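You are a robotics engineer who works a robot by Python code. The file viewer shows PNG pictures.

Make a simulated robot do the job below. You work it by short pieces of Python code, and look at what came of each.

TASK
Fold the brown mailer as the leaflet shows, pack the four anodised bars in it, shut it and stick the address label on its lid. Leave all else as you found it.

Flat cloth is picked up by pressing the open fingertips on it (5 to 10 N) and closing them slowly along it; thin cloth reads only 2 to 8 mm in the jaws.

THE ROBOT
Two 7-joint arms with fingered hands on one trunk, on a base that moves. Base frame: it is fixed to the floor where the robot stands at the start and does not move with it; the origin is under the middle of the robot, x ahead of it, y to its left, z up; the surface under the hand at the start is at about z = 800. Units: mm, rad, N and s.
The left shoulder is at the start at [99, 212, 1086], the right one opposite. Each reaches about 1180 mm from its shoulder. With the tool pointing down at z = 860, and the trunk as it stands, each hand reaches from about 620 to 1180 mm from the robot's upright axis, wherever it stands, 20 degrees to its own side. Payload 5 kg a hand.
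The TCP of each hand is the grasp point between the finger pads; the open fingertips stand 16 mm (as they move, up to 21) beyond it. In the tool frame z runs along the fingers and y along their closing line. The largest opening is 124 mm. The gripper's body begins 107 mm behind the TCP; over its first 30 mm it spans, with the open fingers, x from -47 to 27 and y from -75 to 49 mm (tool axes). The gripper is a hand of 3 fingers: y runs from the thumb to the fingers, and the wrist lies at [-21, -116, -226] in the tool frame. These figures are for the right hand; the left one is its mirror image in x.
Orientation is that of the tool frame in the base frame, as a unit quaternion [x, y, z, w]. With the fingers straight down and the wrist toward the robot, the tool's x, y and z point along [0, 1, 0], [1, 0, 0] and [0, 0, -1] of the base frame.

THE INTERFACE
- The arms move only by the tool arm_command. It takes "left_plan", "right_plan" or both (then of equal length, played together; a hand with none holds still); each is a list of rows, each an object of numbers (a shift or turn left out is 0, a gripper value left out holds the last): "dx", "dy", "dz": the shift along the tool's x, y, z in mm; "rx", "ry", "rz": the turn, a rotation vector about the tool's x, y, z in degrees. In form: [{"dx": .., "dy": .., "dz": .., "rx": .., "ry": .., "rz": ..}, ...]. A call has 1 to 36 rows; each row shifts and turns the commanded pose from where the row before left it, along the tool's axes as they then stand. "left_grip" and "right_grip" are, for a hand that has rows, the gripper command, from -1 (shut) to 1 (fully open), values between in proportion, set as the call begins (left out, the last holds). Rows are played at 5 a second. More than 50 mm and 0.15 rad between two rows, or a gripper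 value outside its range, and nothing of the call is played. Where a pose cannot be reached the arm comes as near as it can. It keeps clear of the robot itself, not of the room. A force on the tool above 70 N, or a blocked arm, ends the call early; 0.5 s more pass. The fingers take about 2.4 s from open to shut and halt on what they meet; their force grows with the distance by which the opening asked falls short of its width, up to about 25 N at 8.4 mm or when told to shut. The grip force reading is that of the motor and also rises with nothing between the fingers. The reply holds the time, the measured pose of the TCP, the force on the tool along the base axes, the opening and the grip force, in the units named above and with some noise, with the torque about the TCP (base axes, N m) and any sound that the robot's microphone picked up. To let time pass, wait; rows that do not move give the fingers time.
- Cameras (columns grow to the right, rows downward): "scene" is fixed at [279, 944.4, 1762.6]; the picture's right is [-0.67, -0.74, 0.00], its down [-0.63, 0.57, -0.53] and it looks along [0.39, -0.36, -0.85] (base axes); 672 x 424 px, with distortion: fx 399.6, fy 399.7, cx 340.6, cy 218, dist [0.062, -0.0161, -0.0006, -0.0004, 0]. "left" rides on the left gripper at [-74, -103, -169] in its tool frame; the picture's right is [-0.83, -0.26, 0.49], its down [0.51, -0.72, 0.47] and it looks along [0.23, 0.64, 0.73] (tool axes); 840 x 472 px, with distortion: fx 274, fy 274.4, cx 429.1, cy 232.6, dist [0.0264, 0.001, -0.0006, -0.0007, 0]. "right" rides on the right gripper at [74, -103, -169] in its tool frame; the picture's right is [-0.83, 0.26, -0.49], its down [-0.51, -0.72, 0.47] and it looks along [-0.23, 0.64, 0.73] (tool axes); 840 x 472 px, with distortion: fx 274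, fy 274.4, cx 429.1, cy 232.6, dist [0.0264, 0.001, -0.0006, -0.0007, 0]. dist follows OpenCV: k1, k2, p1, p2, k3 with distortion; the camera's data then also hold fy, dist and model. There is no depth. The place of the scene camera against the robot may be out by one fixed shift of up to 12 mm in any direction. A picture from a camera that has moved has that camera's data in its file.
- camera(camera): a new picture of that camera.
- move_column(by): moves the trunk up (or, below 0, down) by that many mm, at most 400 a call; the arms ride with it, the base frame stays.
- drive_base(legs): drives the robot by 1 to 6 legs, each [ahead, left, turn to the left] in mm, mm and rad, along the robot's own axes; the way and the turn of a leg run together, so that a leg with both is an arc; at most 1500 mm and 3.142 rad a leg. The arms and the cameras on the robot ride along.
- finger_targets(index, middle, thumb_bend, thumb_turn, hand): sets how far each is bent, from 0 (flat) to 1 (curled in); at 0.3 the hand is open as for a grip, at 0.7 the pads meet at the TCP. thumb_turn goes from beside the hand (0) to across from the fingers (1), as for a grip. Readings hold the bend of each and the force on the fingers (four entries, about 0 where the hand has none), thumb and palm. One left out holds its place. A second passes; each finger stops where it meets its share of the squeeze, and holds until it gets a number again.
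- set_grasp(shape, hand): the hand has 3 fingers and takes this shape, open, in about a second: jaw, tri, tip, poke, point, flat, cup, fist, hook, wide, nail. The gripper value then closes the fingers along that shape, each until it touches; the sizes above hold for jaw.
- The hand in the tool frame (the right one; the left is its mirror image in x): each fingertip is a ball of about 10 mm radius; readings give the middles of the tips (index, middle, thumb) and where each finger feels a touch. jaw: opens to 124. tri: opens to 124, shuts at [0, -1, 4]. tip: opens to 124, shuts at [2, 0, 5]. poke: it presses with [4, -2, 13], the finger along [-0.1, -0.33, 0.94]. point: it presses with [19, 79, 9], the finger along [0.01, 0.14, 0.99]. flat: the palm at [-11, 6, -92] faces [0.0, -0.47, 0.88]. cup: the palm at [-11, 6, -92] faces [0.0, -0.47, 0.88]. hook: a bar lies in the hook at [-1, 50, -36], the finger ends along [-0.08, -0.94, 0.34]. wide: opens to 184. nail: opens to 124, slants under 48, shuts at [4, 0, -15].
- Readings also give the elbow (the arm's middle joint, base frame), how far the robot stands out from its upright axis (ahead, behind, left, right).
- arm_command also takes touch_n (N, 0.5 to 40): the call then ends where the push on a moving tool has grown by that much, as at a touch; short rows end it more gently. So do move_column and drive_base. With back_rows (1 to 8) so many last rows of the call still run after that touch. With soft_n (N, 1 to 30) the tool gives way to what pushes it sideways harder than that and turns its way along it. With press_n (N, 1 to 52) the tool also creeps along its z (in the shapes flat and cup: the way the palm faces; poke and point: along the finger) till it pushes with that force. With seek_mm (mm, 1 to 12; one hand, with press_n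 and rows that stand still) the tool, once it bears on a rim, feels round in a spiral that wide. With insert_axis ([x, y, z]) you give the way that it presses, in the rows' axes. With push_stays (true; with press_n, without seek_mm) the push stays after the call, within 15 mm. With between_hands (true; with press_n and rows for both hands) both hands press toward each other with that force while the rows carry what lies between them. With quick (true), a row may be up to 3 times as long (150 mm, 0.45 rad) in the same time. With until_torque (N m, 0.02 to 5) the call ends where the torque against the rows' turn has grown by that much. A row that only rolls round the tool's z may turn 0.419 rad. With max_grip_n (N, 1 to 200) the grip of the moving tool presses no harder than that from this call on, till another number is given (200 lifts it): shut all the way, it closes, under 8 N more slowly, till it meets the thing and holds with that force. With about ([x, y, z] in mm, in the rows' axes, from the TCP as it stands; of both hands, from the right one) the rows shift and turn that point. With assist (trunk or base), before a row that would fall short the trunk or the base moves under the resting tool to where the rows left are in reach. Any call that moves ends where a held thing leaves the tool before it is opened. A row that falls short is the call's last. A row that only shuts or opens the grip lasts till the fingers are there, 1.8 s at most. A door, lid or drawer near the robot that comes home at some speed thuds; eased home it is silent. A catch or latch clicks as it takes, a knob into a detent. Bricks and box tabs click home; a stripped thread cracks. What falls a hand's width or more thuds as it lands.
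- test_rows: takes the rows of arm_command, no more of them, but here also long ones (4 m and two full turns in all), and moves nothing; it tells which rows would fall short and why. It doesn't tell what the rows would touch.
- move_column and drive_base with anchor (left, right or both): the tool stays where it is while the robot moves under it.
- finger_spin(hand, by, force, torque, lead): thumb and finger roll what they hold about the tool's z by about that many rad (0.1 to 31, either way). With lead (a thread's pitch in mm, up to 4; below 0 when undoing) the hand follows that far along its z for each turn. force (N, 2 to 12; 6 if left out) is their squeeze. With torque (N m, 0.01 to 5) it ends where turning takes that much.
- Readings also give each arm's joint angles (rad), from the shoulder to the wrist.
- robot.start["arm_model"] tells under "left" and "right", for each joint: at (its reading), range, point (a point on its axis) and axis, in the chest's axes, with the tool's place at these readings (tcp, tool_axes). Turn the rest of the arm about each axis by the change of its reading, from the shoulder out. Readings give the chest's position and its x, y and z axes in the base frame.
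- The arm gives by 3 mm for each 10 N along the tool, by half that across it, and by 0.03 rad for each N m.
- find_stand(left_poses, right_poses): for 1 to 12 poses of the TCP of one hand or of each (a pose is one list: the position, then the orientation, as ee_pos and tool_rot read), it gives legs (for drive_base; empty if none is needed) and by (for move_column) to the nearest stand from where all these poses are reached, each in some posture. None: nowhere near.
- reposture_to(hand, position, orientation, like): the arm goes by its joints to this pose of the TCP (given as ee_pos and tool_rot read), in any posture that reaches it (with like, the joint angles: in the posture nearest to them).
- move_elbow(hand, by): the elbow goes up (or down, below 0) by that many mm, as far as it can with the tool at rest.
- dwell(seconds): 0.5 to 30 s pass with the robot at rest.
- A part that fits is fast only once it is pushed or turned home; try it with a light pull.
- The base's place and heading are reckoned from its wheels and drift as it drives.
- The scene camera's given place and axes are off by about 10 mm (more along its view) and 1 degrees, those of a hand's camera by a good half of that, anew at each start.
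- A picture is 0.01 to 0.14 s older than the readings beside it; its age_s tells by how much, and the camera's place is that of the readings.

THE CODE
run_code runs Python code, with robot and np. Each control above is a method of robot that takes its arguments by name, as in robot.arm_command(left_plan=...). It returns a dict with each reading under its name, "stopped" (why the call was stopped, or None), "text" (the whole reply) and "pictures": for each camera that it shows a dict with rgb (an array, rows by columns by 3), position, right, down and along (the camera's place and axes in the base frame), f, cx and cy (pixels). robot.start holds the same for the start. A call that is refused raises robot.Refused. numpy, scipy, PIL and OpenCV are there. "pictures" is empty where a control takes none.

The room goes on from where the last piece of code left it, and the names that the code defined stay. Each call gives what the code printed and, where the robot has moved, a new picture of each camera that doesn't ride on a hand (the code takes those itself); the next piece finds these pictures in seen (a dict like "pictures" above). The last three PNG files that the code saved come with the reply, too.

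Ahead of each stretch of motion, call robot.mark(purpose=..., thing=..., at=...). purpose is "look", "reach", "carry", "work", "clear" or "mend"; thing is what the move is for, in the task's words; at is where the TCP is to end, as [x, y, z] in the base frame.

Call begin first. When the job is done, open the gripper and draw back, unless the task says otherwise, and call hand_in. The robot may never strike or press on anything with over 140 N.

Request:
begin()

```text
The code runs in /workdir/runs/start0.
time_s: 0.0
left_ee_pos: [516.8, 543.8, 1091.3]
left_tool_rot: [0.707, 0.707, 0.0, 0.0]
left_contact_force: [-0.5, 0.2, 0.1]
left_ft_torque: [-0.02, 0.02, -0.02]
left_finger_gap: 123.6
left_gripper_force: 0.0
left_shape: jaw
left_bend: [0.3, 0.3, 0.3, 0.97]
left_finger forces: [0.0, 0.1, 0.1, 0.0, 0.1, 0.1]
left_fingertips: [[-9.5, 70.7, 4.2], [15.9, 71.6, 4.9], [0.1, -72.3, 2.3]]
left_joint angles: [0.529, 1.34, 0.88, 2.105, 1.484, -1.758, 0.358]
left_elbow: [115.0, 684.2, 999.3]
right_ee_pos: [638.3, 75.5, 1032.1]
right_tool_rot: [0.707, 0.708, 0.0, -0.001]
right_contact_force: [-0.5, -0.1, 0.2]
right_ft_torque: [0.03, 0.01, -0.02]
right_finger_gap: 123.5
right_gripper_force: 0.0
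right_shape: jaw
right_bend: [0.3, 0.3, 0.3, 0.97]
right_finger forces: [0.0, 0.0, 0.0, 0.1, 0.0, 0.0]
right_fingertips: [[8.3, 70.6, 3.4], [-16.4, 72.3, 5.5], [0.3, -71.8, 2.5]]
right_joint angles: [2.133, 0.351, -1.098, 2.08, 1.028, -2.011, 1.442]
right_elbow: [560.3, -343.6, 1071.2]
trunk travel left (down, up): [-275.0, 288.0]
robot x, y, heading: [1.3, 1.7, -0.001]
stands out: [734.0, 297.0, 765.0, 430.0]
chest position: [82.1, 0.1, 1098.0]
chest axes: [[0.8074, 0.0, -0.59], [0.0, 1.0, 0.0], [0.59, 0.0, 0.8074]]
at 0 s; pictures: scene
```

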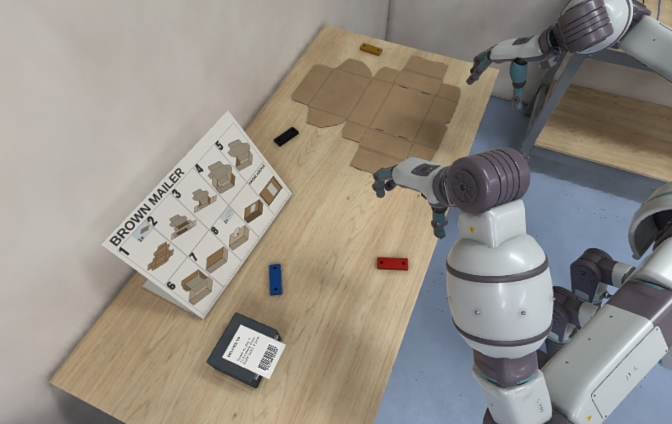

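```python
import numpy as np, cv2
from PIL import Image
print(robot.start.keys())
print(robot.start['arm_model'])
pics={}
for c in ['scene','left','right']:
    r=robot.camera(camera=c)
    p=r['pictures'][c]
    pics[c]=p
    print(c,{k:v for k,v in p.items() if k!='rgb'})
    im=Image.fromarray(p['rgb'])
    im.resize((im.width*2,im.height*2),Image.LANCZOS).save(f'{c}0.png')
```

```text
dict_keys(['stopped', 'text', 'time_s', 'left_ee_pos', 'left_tool_rot', 'left_contact_force', 'left_ft_torque', 'left_finger_gap', 'left_gripper_force', 'left_shape', 'left_bend', 'left_finger forces', 'left_fingertips', 'left_joint angles', 'left_elbow', 'right_ee_pos', 'right_tool_rot', 'right_contact_force', 'right_ft_torque', 'right_finger_gap', 'right_gripper_force', 'right_shape', 'right_bend', 'right_finger forces', 'right_fingertips', 'right_joint angles', 'right_elbow', 'trunk travel left (down, up)', 'robot x, y, heading', 'stands out', 'chest position', 'chest axes', 'pictures', 'arm_model'])
{'left': {'at': [0.52936, 1.33971, 0.88, 2.10487, 1.48423, -1.75824, 0.35744], 'range': [[-1.15192, 2.96706], [-0.40143, 2.56563], [-2.56563, 2.56563], [0.03491, 2.51327], [-2.86234, 2.86234], [-2.00713, 2.00713], [-3.00197, 3.00197]], 'point': [[20.0, 127.9, 0.0], [20.0, 211.7, 0.0], [36.6, 351.4, -28.4], [81.5, 683.8, -59.7], [100.6, 668.5, 84.0], [127.2, 565.3, 364.7], [179.8, 565.3, 348.8]], 'axis': [[0.0, -1.0, 0.0], [0.8631, 0.0, 0.505], [-0.1156, -0.9734, 0.1976], [0.9784, -0.1459, -0.1462], [-0.0884, 0.3437, -0.9349], [-0.1013, -0.9368, -0.3348], [-0.9571, -0.0001, 0.2898]], 'slides': [False, False, False, False, False, False, False], 'tcp': [353.7, 544.0, 251.0], 'tool_axes': [[-0.0001, 1.0, 0.0], [0.8074, 0.0001, 0.59], [0.59, 0.0, -0.8074]]}, 'right': {'at': [2.13314, 0.35099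, -1.09799, 2.07991, 1.02817, -2.0101, 1.44147], 'range': [[-1.15192, 2.96706], [-0.40143, 2.56563], [-2.56563, 2.56563], [0.03491, 2.51327], [-2.86234, 2.86234], [-2.00713, 2.00713], [-3.00197, 3.00197]], 'point': [[20.0, -128.0, 0.0], [20.0, -211.7, 0.0], [134.0, -261.1, 71.8], [400.6, -346.2, 259.2], [373.1, -215.5, 317.7], [261.1, 54.0, 388.2], [313.7, 54.0, 372.3]], 'axis': [[0.0, -1.0, 0.0], [0.5331, 0.0, -0.846], [0.7945, -0.3438, 0.5006], [-0.6071, -0.4277, 0.6697], [-0.3731, 0.8975, 0.2349], [0.2873, -0.129, 0.9491], [0.9571, -0.0001, -0.2898]], 'slides': [False, False, False, False, False, False, False], 'tcp': [487.6, 75.4, 274.5], 'tool_axes': [[0.0001, 1.0, 0.0], [0.8074, -0.0001, 0.59], [0.59, 0.0, -0.8074]]}}
scene {'position': array([ 279. ,  944.4, 1762.6]), 'right': array([-0.6732, -0.7395,  0.    ]), 'down': array([-0.6253,  0.5693, -0.5338]), 'along': array([ 0.3947, -0.3593, -0.8456]), 'f': 399.6, 'cx': 340.6, 'cy': 218.0, 'fy': 399.7, 'dist': array([ 0.062 , -0.0161, -0.0006, -0.0004,  0.    ]), 'model': 'radial', 'age_s': 0.032}
left {'position': array([ 413.7,  469.7, 1259.7]), 'right': array([-0.2637, -0.8294, -0.4925]), 'down': array([-0.7216,  0.5084, -0.4698]), 'along': array([ 0.6401,  0.2315, -0.7327]), 'f': 274.0, 'cx': 429.1, 'cy': 232.6, 'fy': 274.4, 'dist': array([ 0.0264,  0.001 , -0.0006, -0.0007,  0.    ]), 'model': 'radial', 'age_s': 0.04}
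right {'position': array([ 537.1,  149.4, 1200.5]), 'right': array([ 0.2626, -0.8295,  0.4928]), 'down': array([-0.7211, -0.5081, -0.4711]), 'along': array([ 0.6412, -0.2316, -0.7316]), 'f': 274.0, 'cx': 429.1, 'cy': 232.6, 'fy': 274.4, 'dist': array([ 0.0264,  0.001 , -0.0006, -0.0007,  0.    ]), 'model': 'radial', 'age_s': 0.035}
at 0 s; pictures: scene0.png, left0.png, right0.png
```

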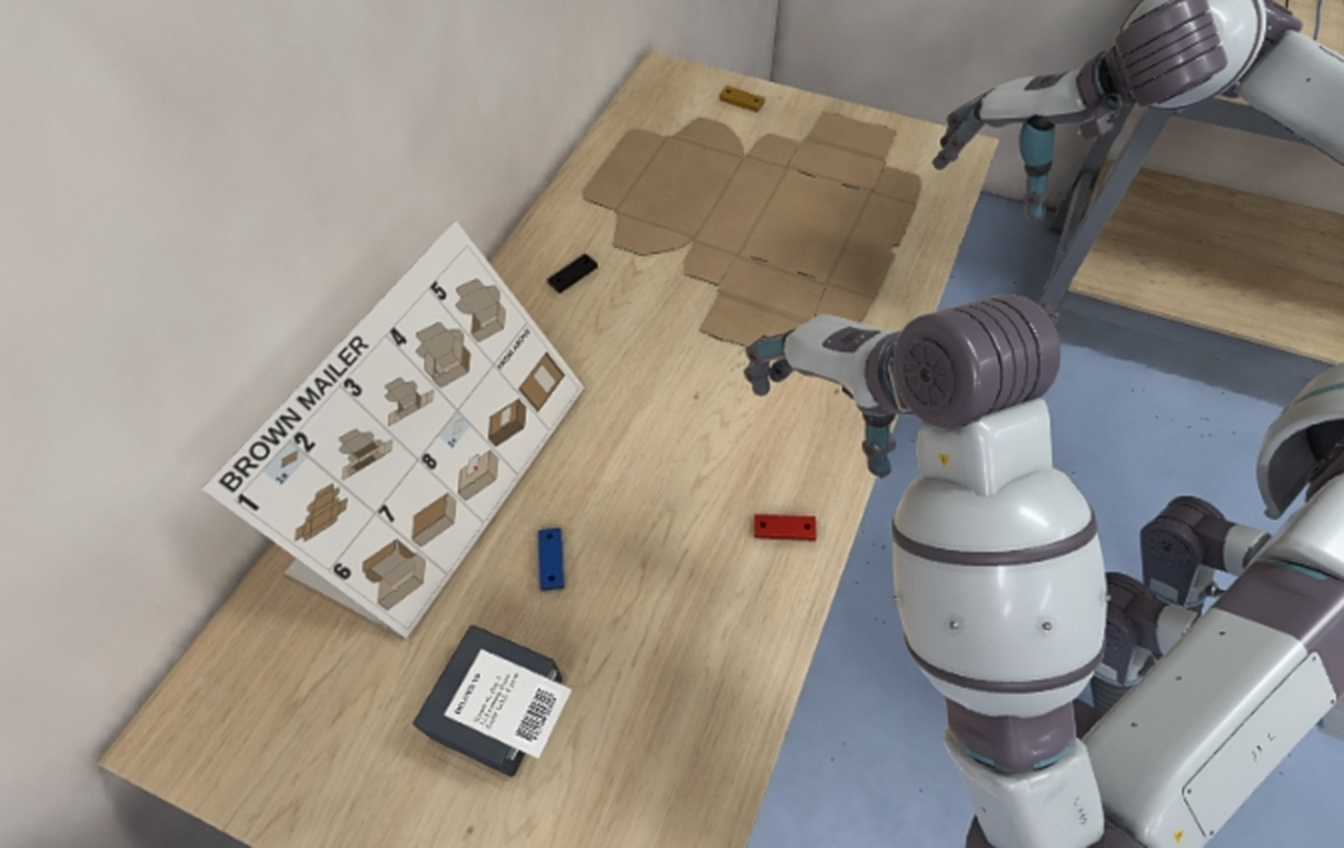

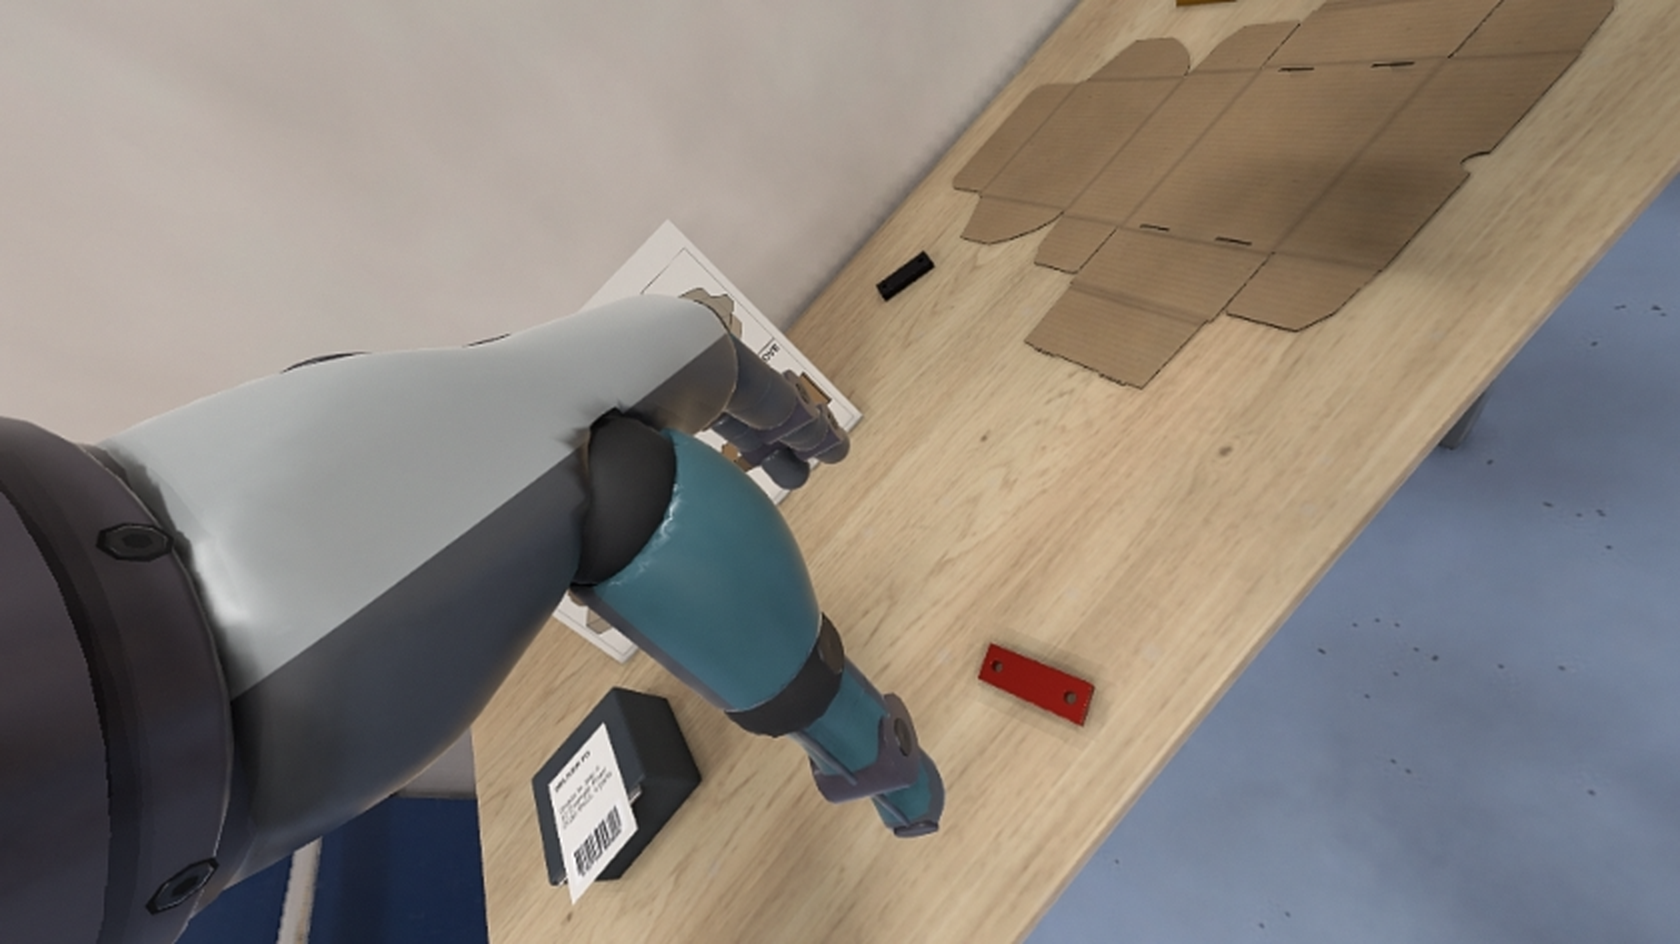

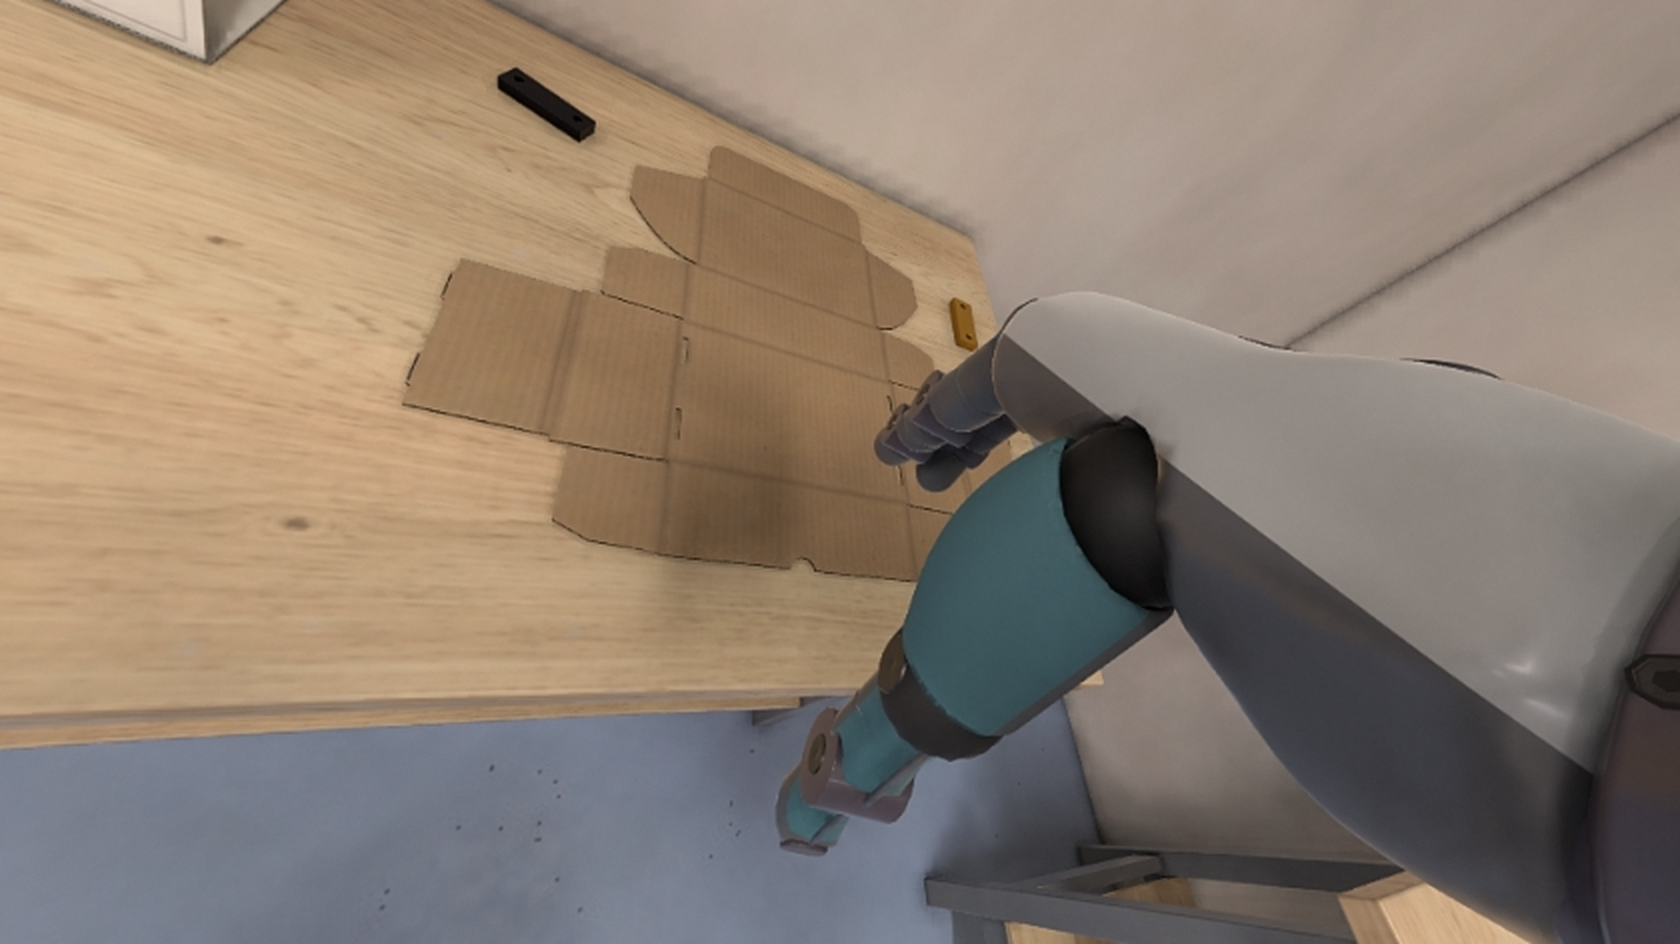

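```python
from scipy.spatial.transform import Rotation as Rot, Slerp
def camR(p): return np.array([p['right'],p['down'],p['along']])
def K(p): return np.array([[p['f'],0,p['cx']],[0,p['fy'],p['cy']],[0,0,1.]])
def proj(p,X):
    X=np.asarray(X,float).reshape(-1,3)
    Xc=(X-p['position'])@camR(p).T
    x=Xc[:,0]/Xc[:,2]; y=Xc[:,1]/Xc[:,2]
    k1,k2,p1,p2,k3=p['dist']
    r2=x*x+y*y; d=1+k1*r2+k2*r2**2+k3*r2**3
    xd=x*d+2*p1*x*y+p2*(r2+2*x*x); yd=y*d+p1*(r2+2*y*y)+2*p2*x*y
    uv=np.stack([p['f']*xd+p['cx'],p['fy']*yd+p['cy']],1)
    uv[Xc[:,2]<=1]=-1e4
    uv[r2>6]=-1e4
    return uv
def ray(p,uv):
    uv=np.asarray(uv,float).reshape(-1,1,2)
    n=cv2.undistortPointsIter(uv,K(p),np.array(p['dist']),None,None,(3,100,1e-9)).reshape(-1,2)
    d=np.c_[n,np.ones(len(n))]@camR(p)
    return d/np.linalg.norm(d,axis=1,keepdims=True)
def bp(p,uv,z=800):
    d=ray(p,uv); t=(z-p['position'][2])/d[:,2]
    return p['position']+d*t[:,None]
def tri(obs):
    A=np.zeros((3,3));b=np.zeros(3)
    for p,uv in obs:
        d=ray(p,uv)[0]; M=np.eye(3)-np.outer(d,d); A+=M; b+=M@p['position']
    X=np.linalg.solve(A,b)
    return X,[np.round(proj(p,X)[0]-np.array(uv),1) for p,uv in obs]
def ortho(p,x0,x1,y0,y1,z=800,s=2,grid=50):
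    # picture: up = +x, left = +y
    xs=np.arange(x1,x0,-1/s); ys=np.arange(y1,y0,-1/s)
    XX,YY=np.meshgrid(xs,ys,indexing='ij')
    uv=proj(p,np.stack([XX.ravel(),YY.ravel(),np.full(XX.size,z)],1)).astype(np.float32).reshape(*XX.shape,2)
    im=cv2.remap(np.ascontiguousarray(p['rgb']),uv[...,0],uv[...,1],cv2.INTER_CUBIC)
    if grid:
        for x in range(int(np.ceil(x0/grid))*grid,int(x1)+1,grid):
            r=int(round((x1-x)*s)); cv2.line(im,(0,r),(12,r),(255,0,0),1); cv2.putText(im,str(x),(14,r+4),0,0.4,(255,0,0),1)
            for y in range(int(np.ceil(y0/grid))*grid,int(y1)+1,grid):
                c=int(round((y1-y)*s)); cv2.drawMarker(im,(c,r),(0,0,255),cv2.MARKER_CROSS,5,1)
        for y in range(int(np.ceil(y0/grid))*grid,int(y1)+1,grid):
            c=int(round((y1-y)*s)); cv2.line(im,(c,0),(c,12),(255,0,0),1); cv2.putText(im,str(y),(c-12,24),0,0.4,(255,0,0),1)
    return im
def save(im,name,k=1):
    im=Image.fromarray(im)
    if k!=1: im=im.resize((int(im.width*k),int(im.height*k)),Image.LANCZOS)
    im.save(name)
def avgpic(c,n=6):
    ps=[robot.camera(camera=c)['pictures'][c] for _ in range(n)]
    p=dict(ps[-1]); p['rgb']=np.mean([q['rgb'].astype(float) for q in ps],0).round().astype(np.uint8); return p
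S0=avgpic('scene',16); L0=avgpic('left'); R0=avgpic('right')
src=np.float32([[203,488],[457,221],[585,388],[406,638]])/2-0.25
H=cv2.getPerspectiveTransform(src,np.float32([[0,0],[1500,0],[1500,1000],[0,1000]]))
save(cv2.warpPerspective(S0['rgb'],H,(1500,1000),flags=cv2.INTER_CUBIC),'leaf.png')
save(ortho(R0,520,1150,-330,400,s=1.8),'oR.png')
save(ortho(L0,520,1150,-330,400,s=1.8),'oL.png')
```

```text
at 0 s; pictures: leaf.png, oR.png, oL.png
```

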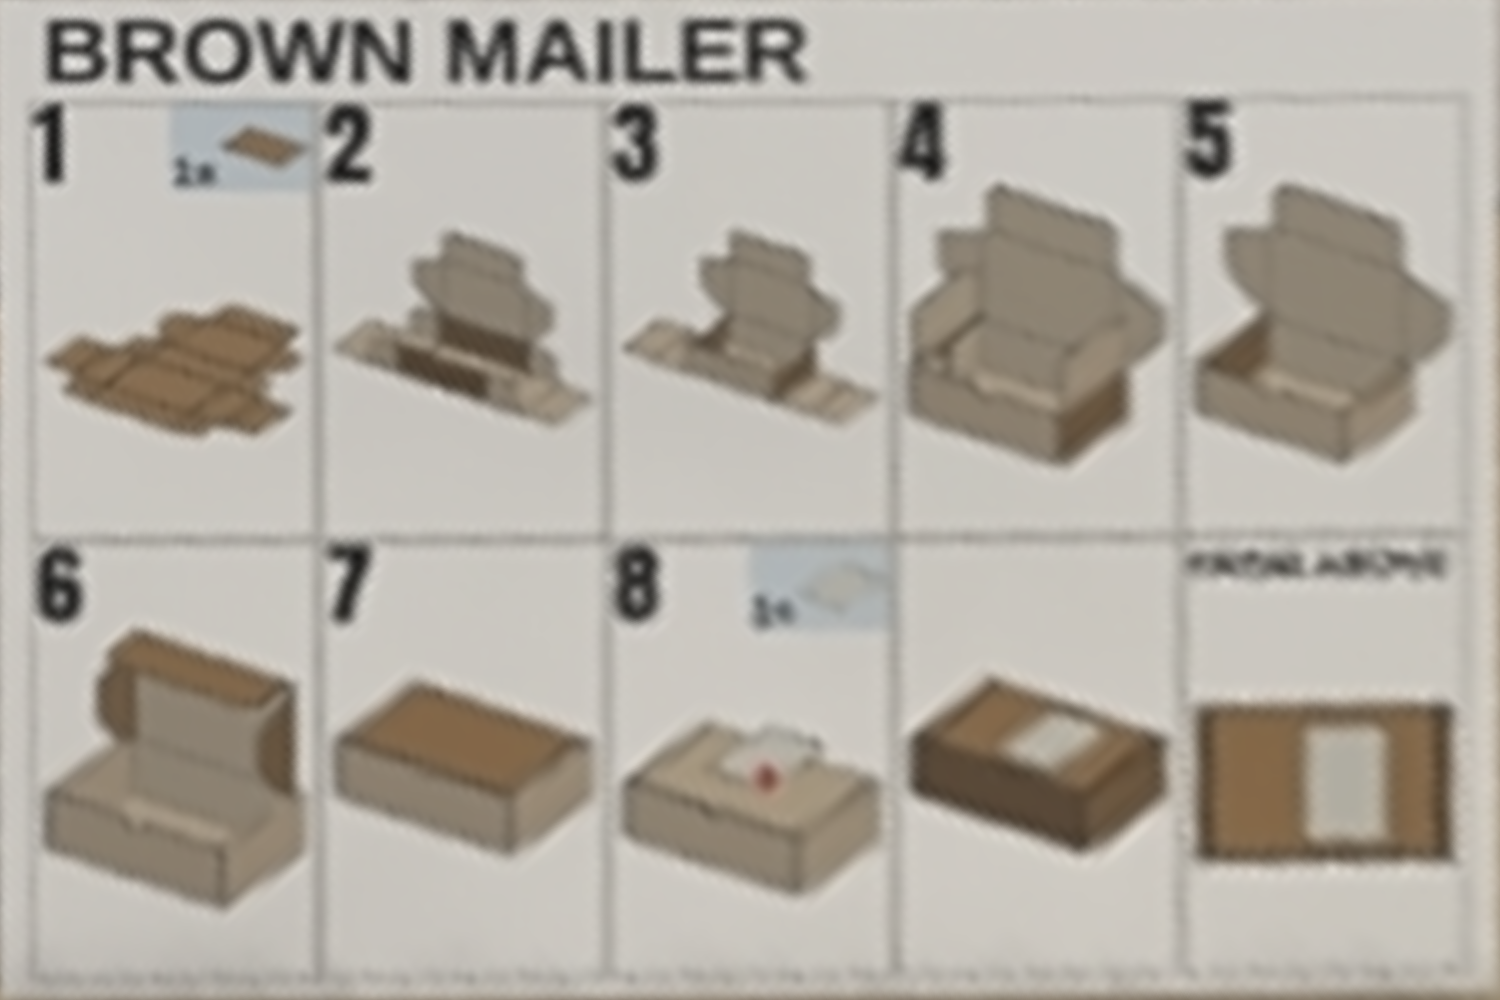

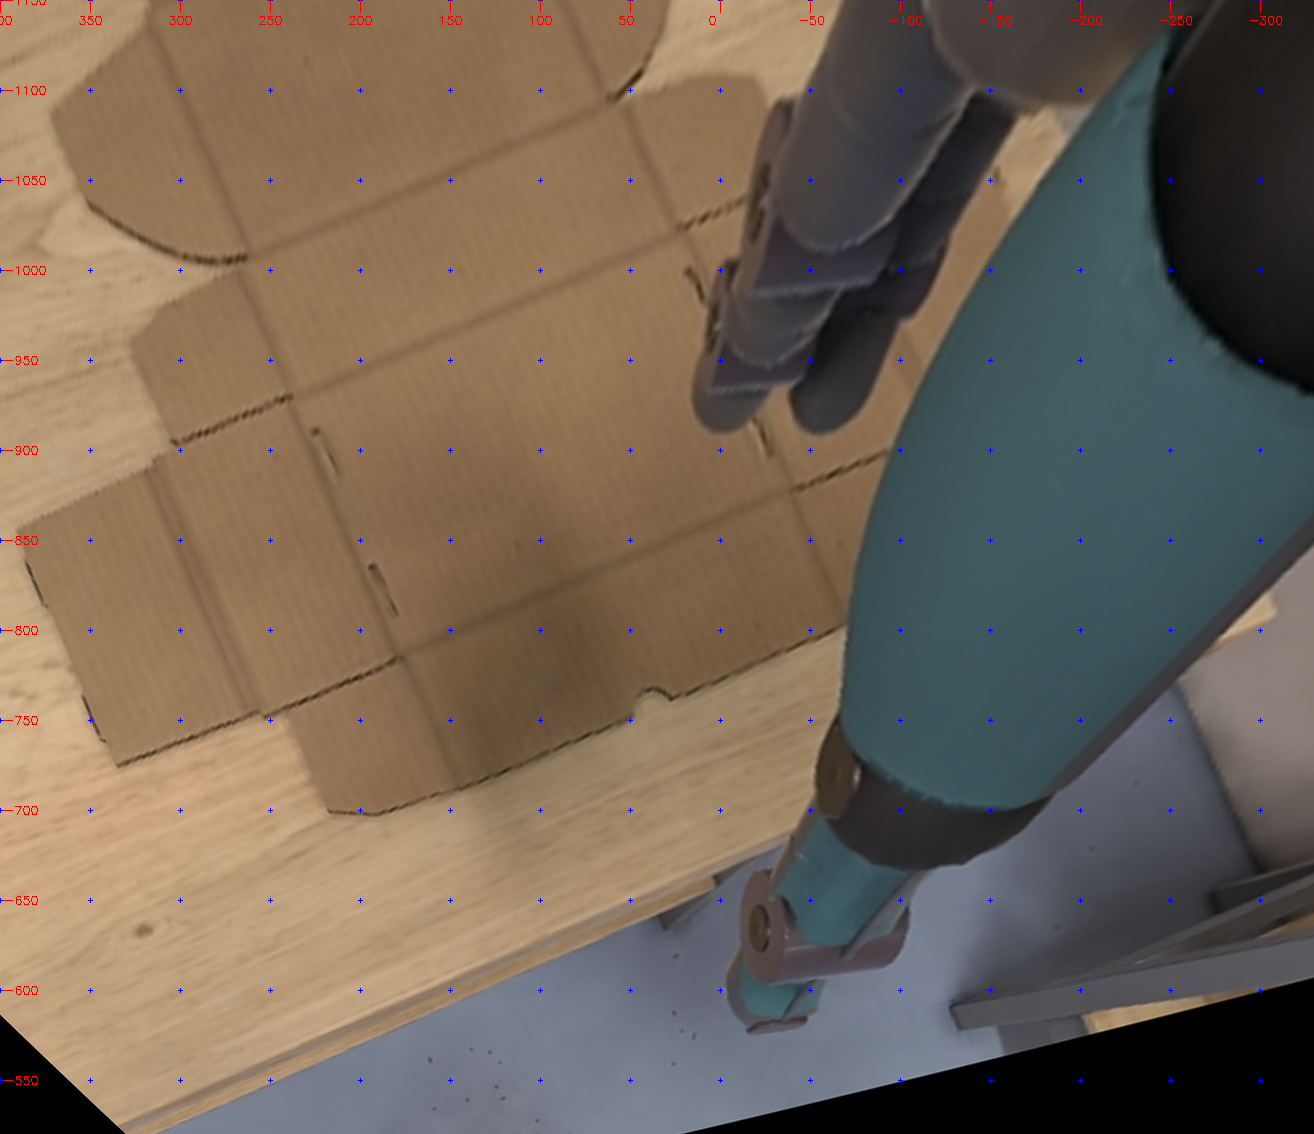

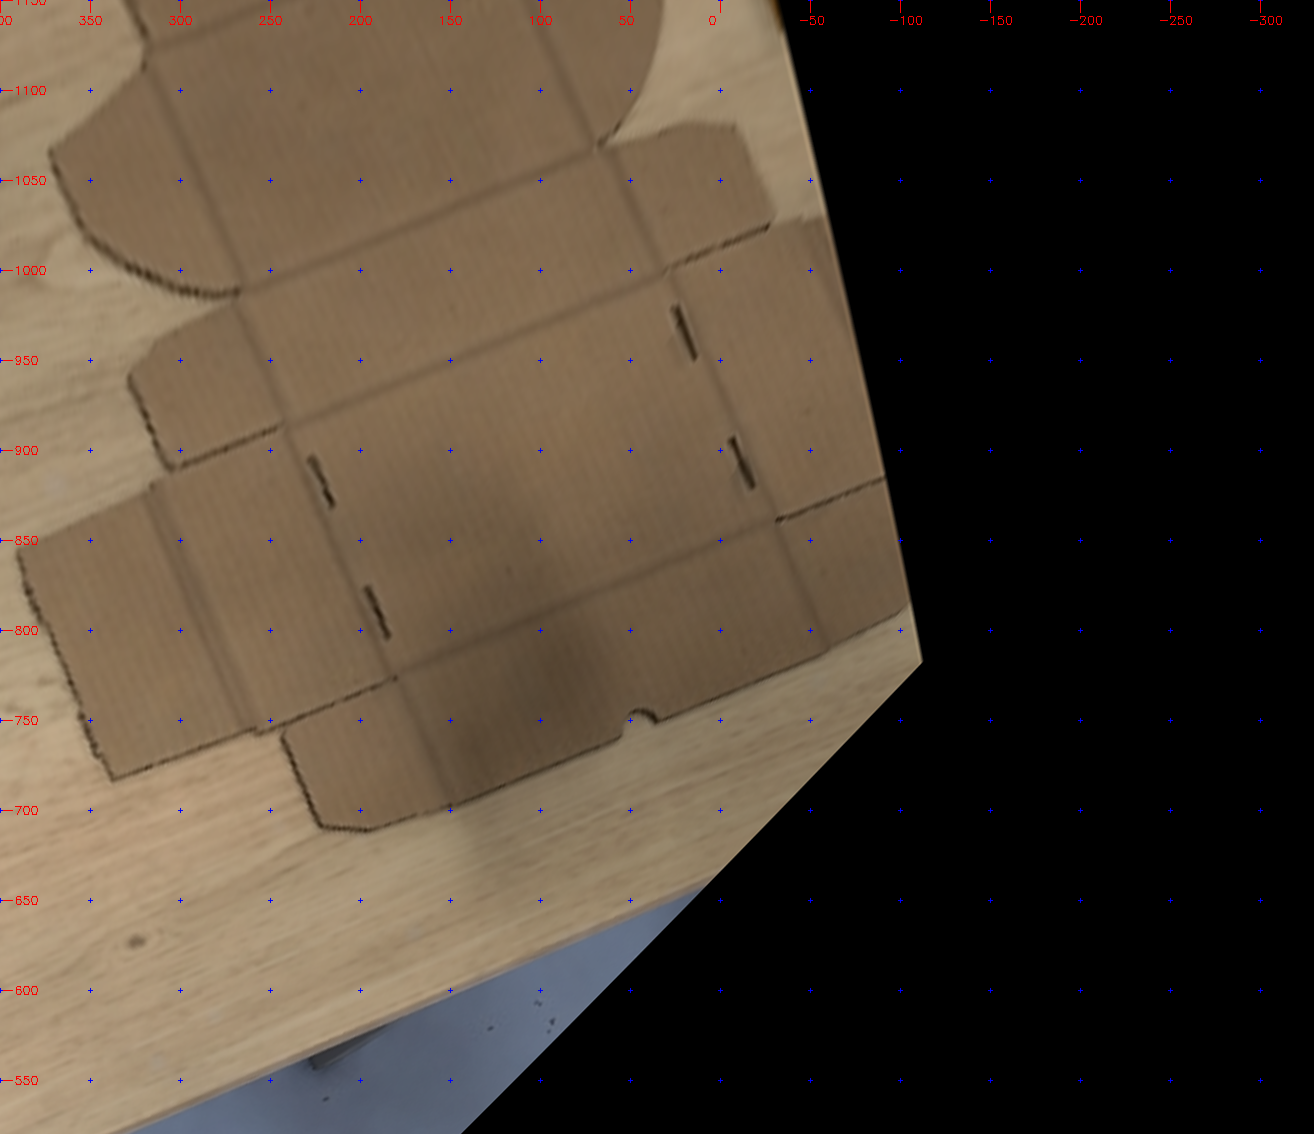

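```python
save(ortho(S0,250,1400,-450,1250,s=0.9,grid=100),'oS.png')
save(ortho(R0,600,1350,-300,600,s=1.5),'oR.png')
save(ortho(L0,300,1350,-150,1050,s=1.2),'oL.png')
```

```text
at 0 s; pictures: oS.png, oR.png, oL.png
```

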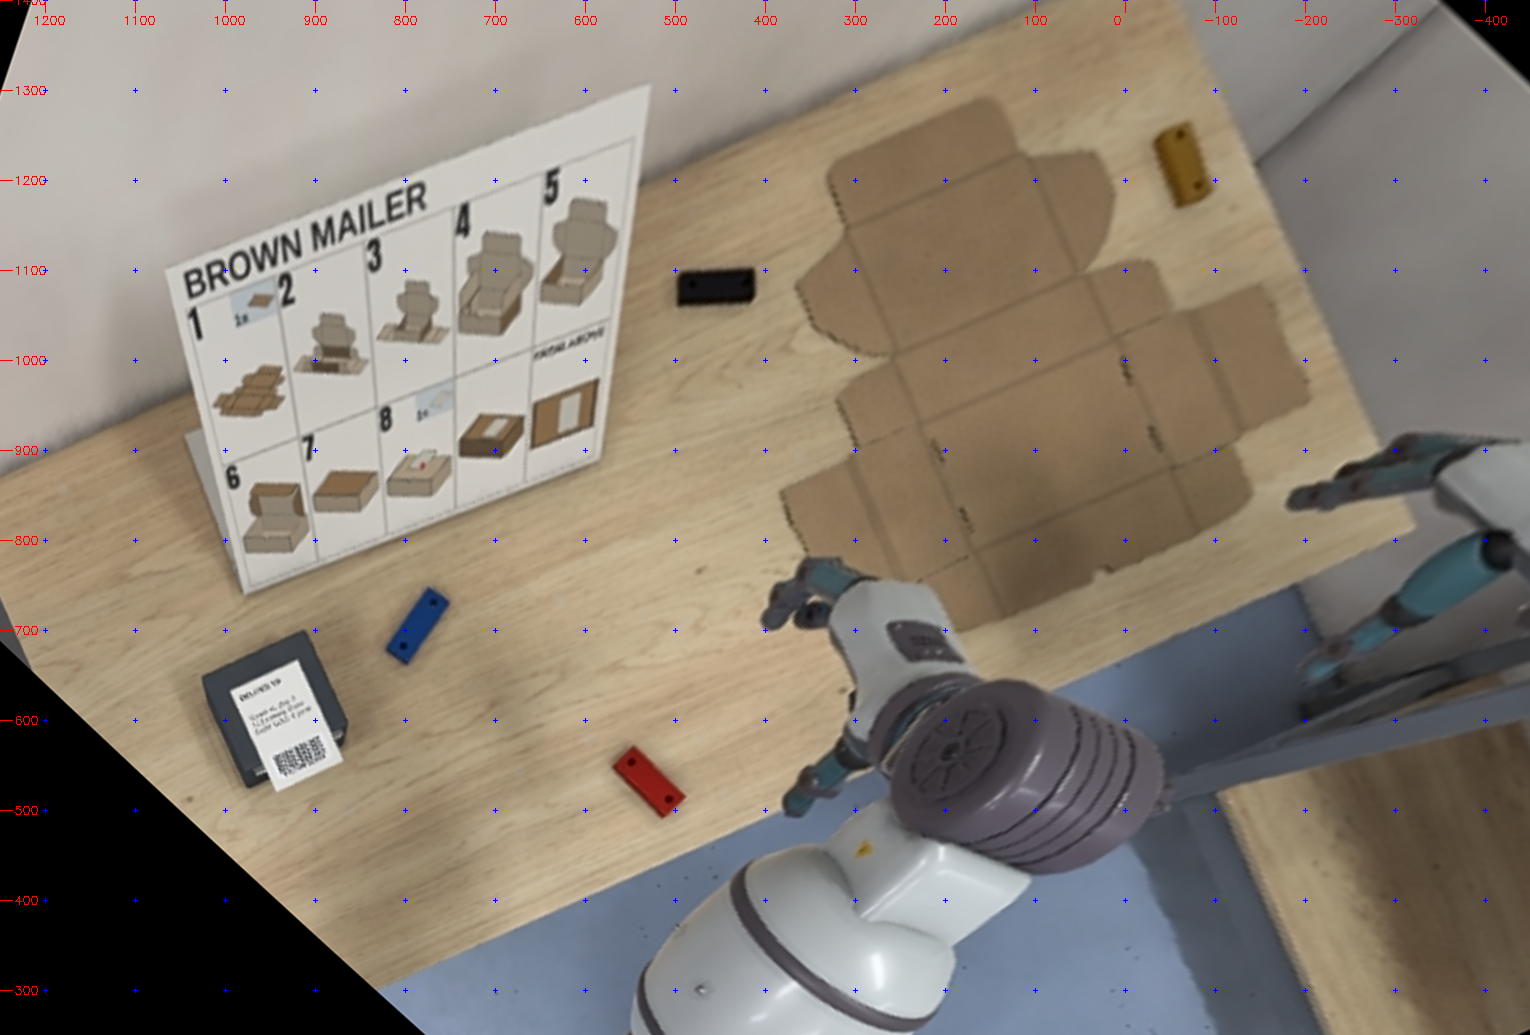

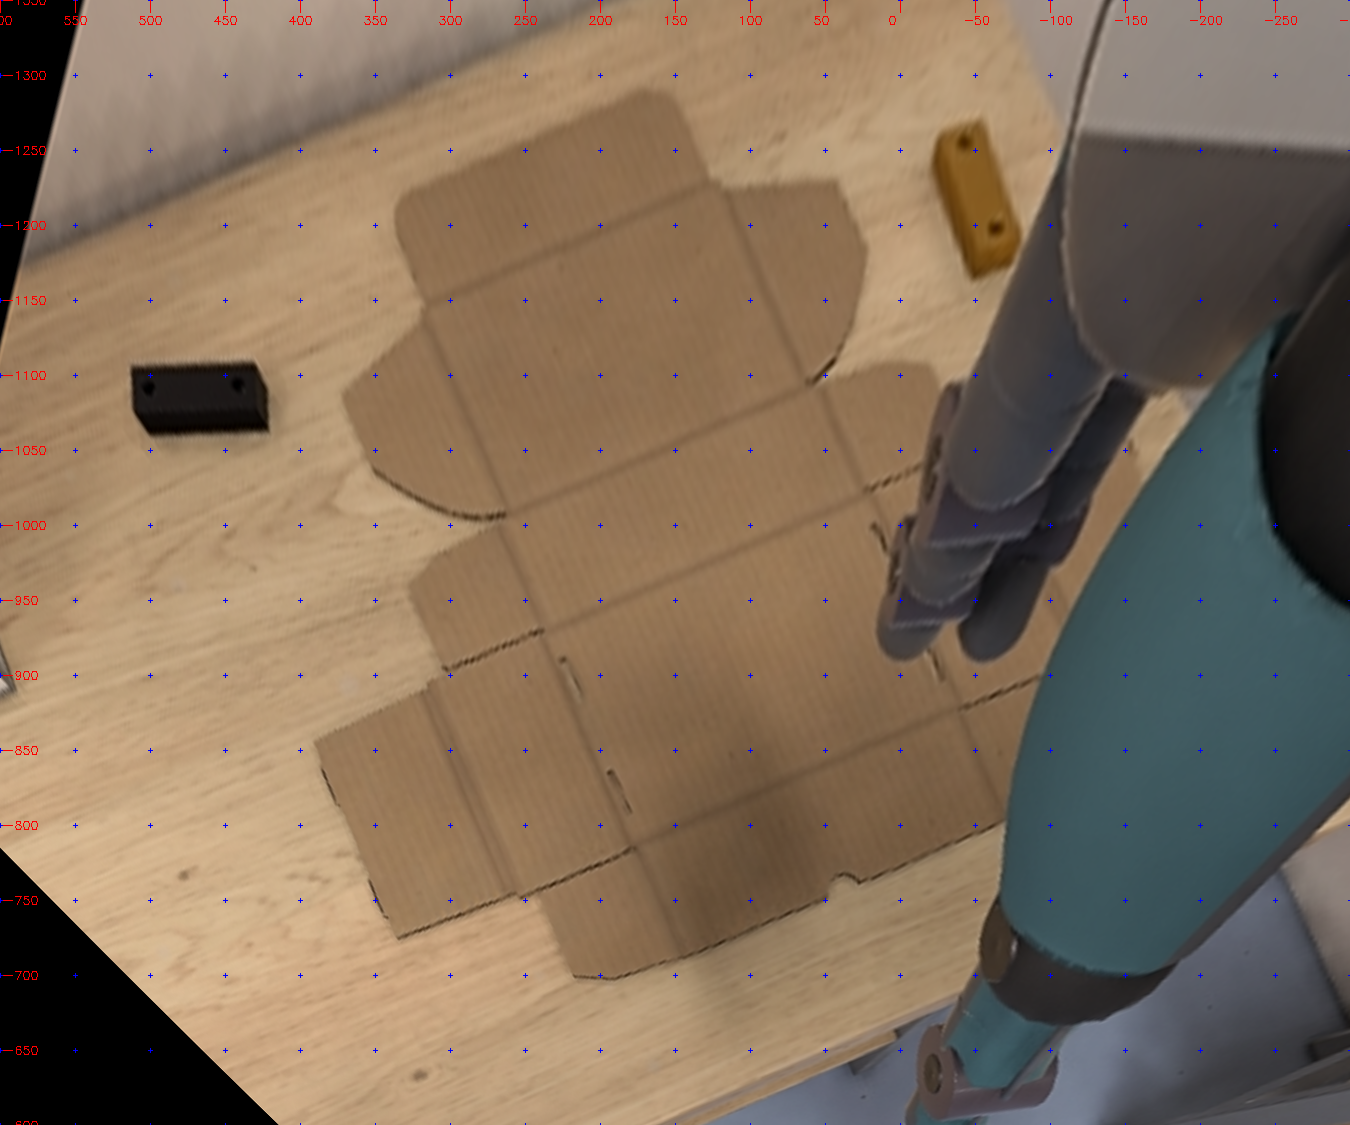

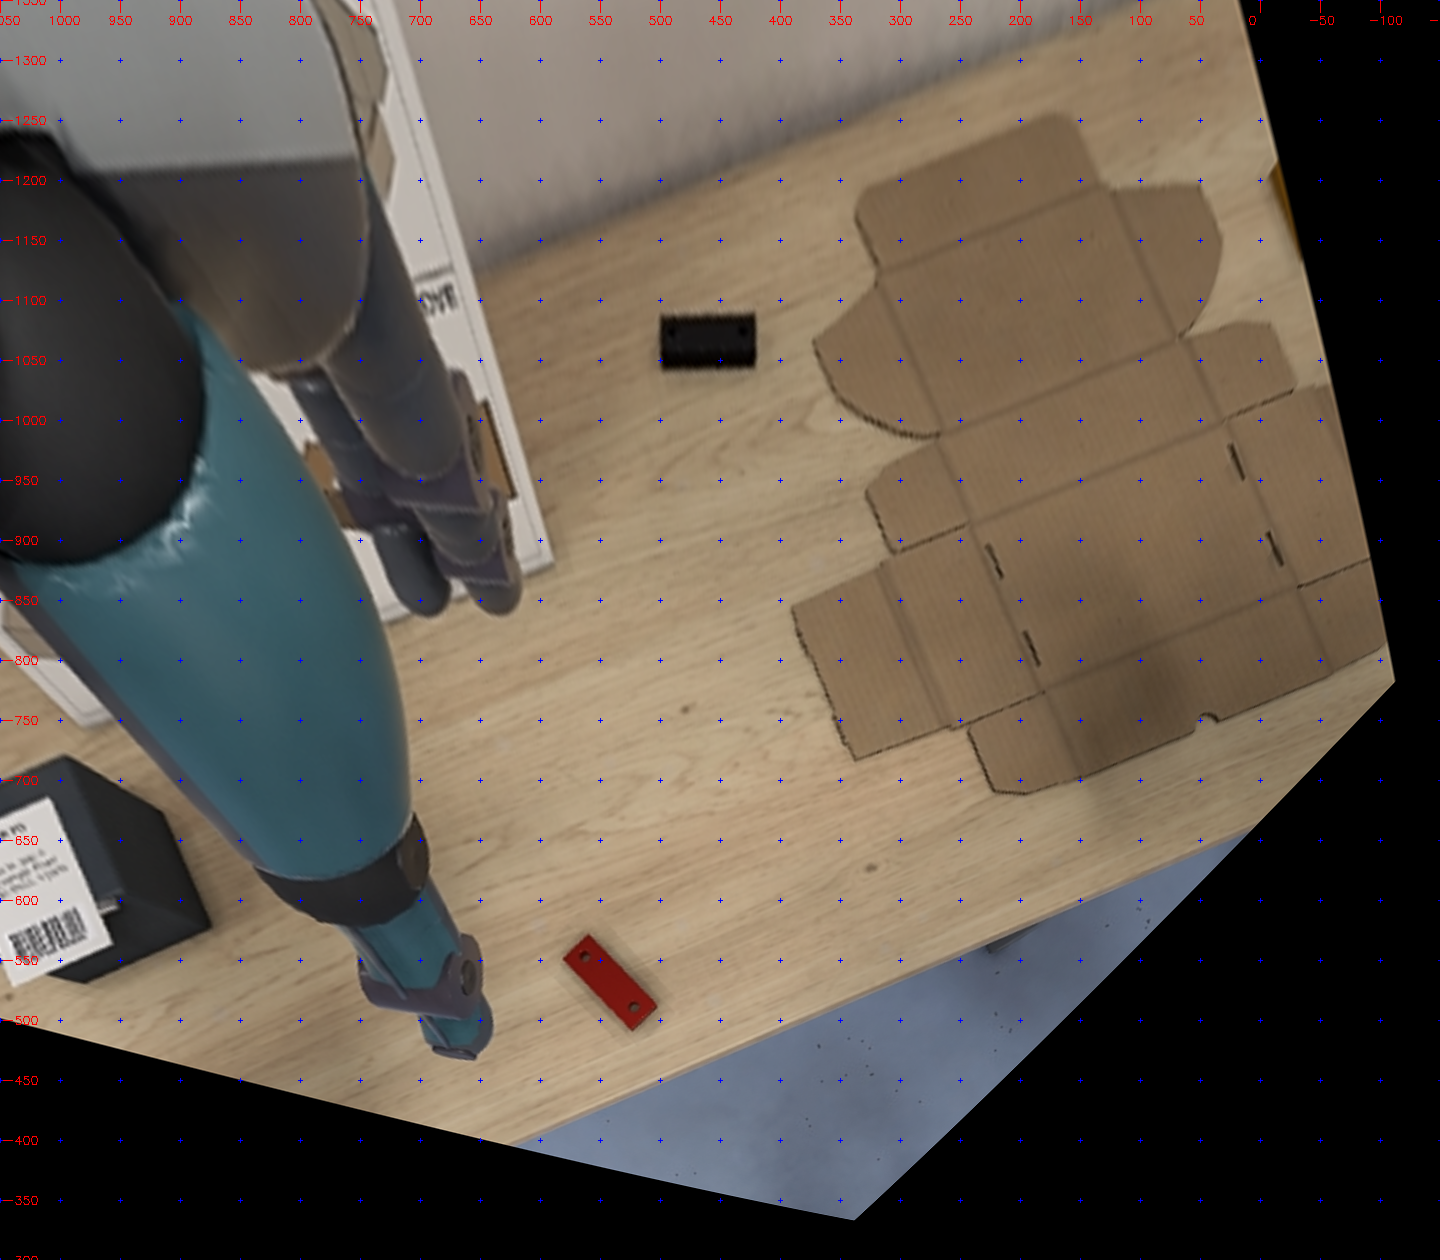

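```python
save(ortho(S0,-300,1500,-1300,900,z=0,s=0.6,grid=100),'oS.png')
save(ortho(R0,-100,1300,-1200,700,z=0,s=0.7,grid=100),'oR.png')
save(S0['rgb'][0:260,440:672],'crop.png',5)
```

```text
at 0 s; pictures: oS.png, oR.png, crop.png
```

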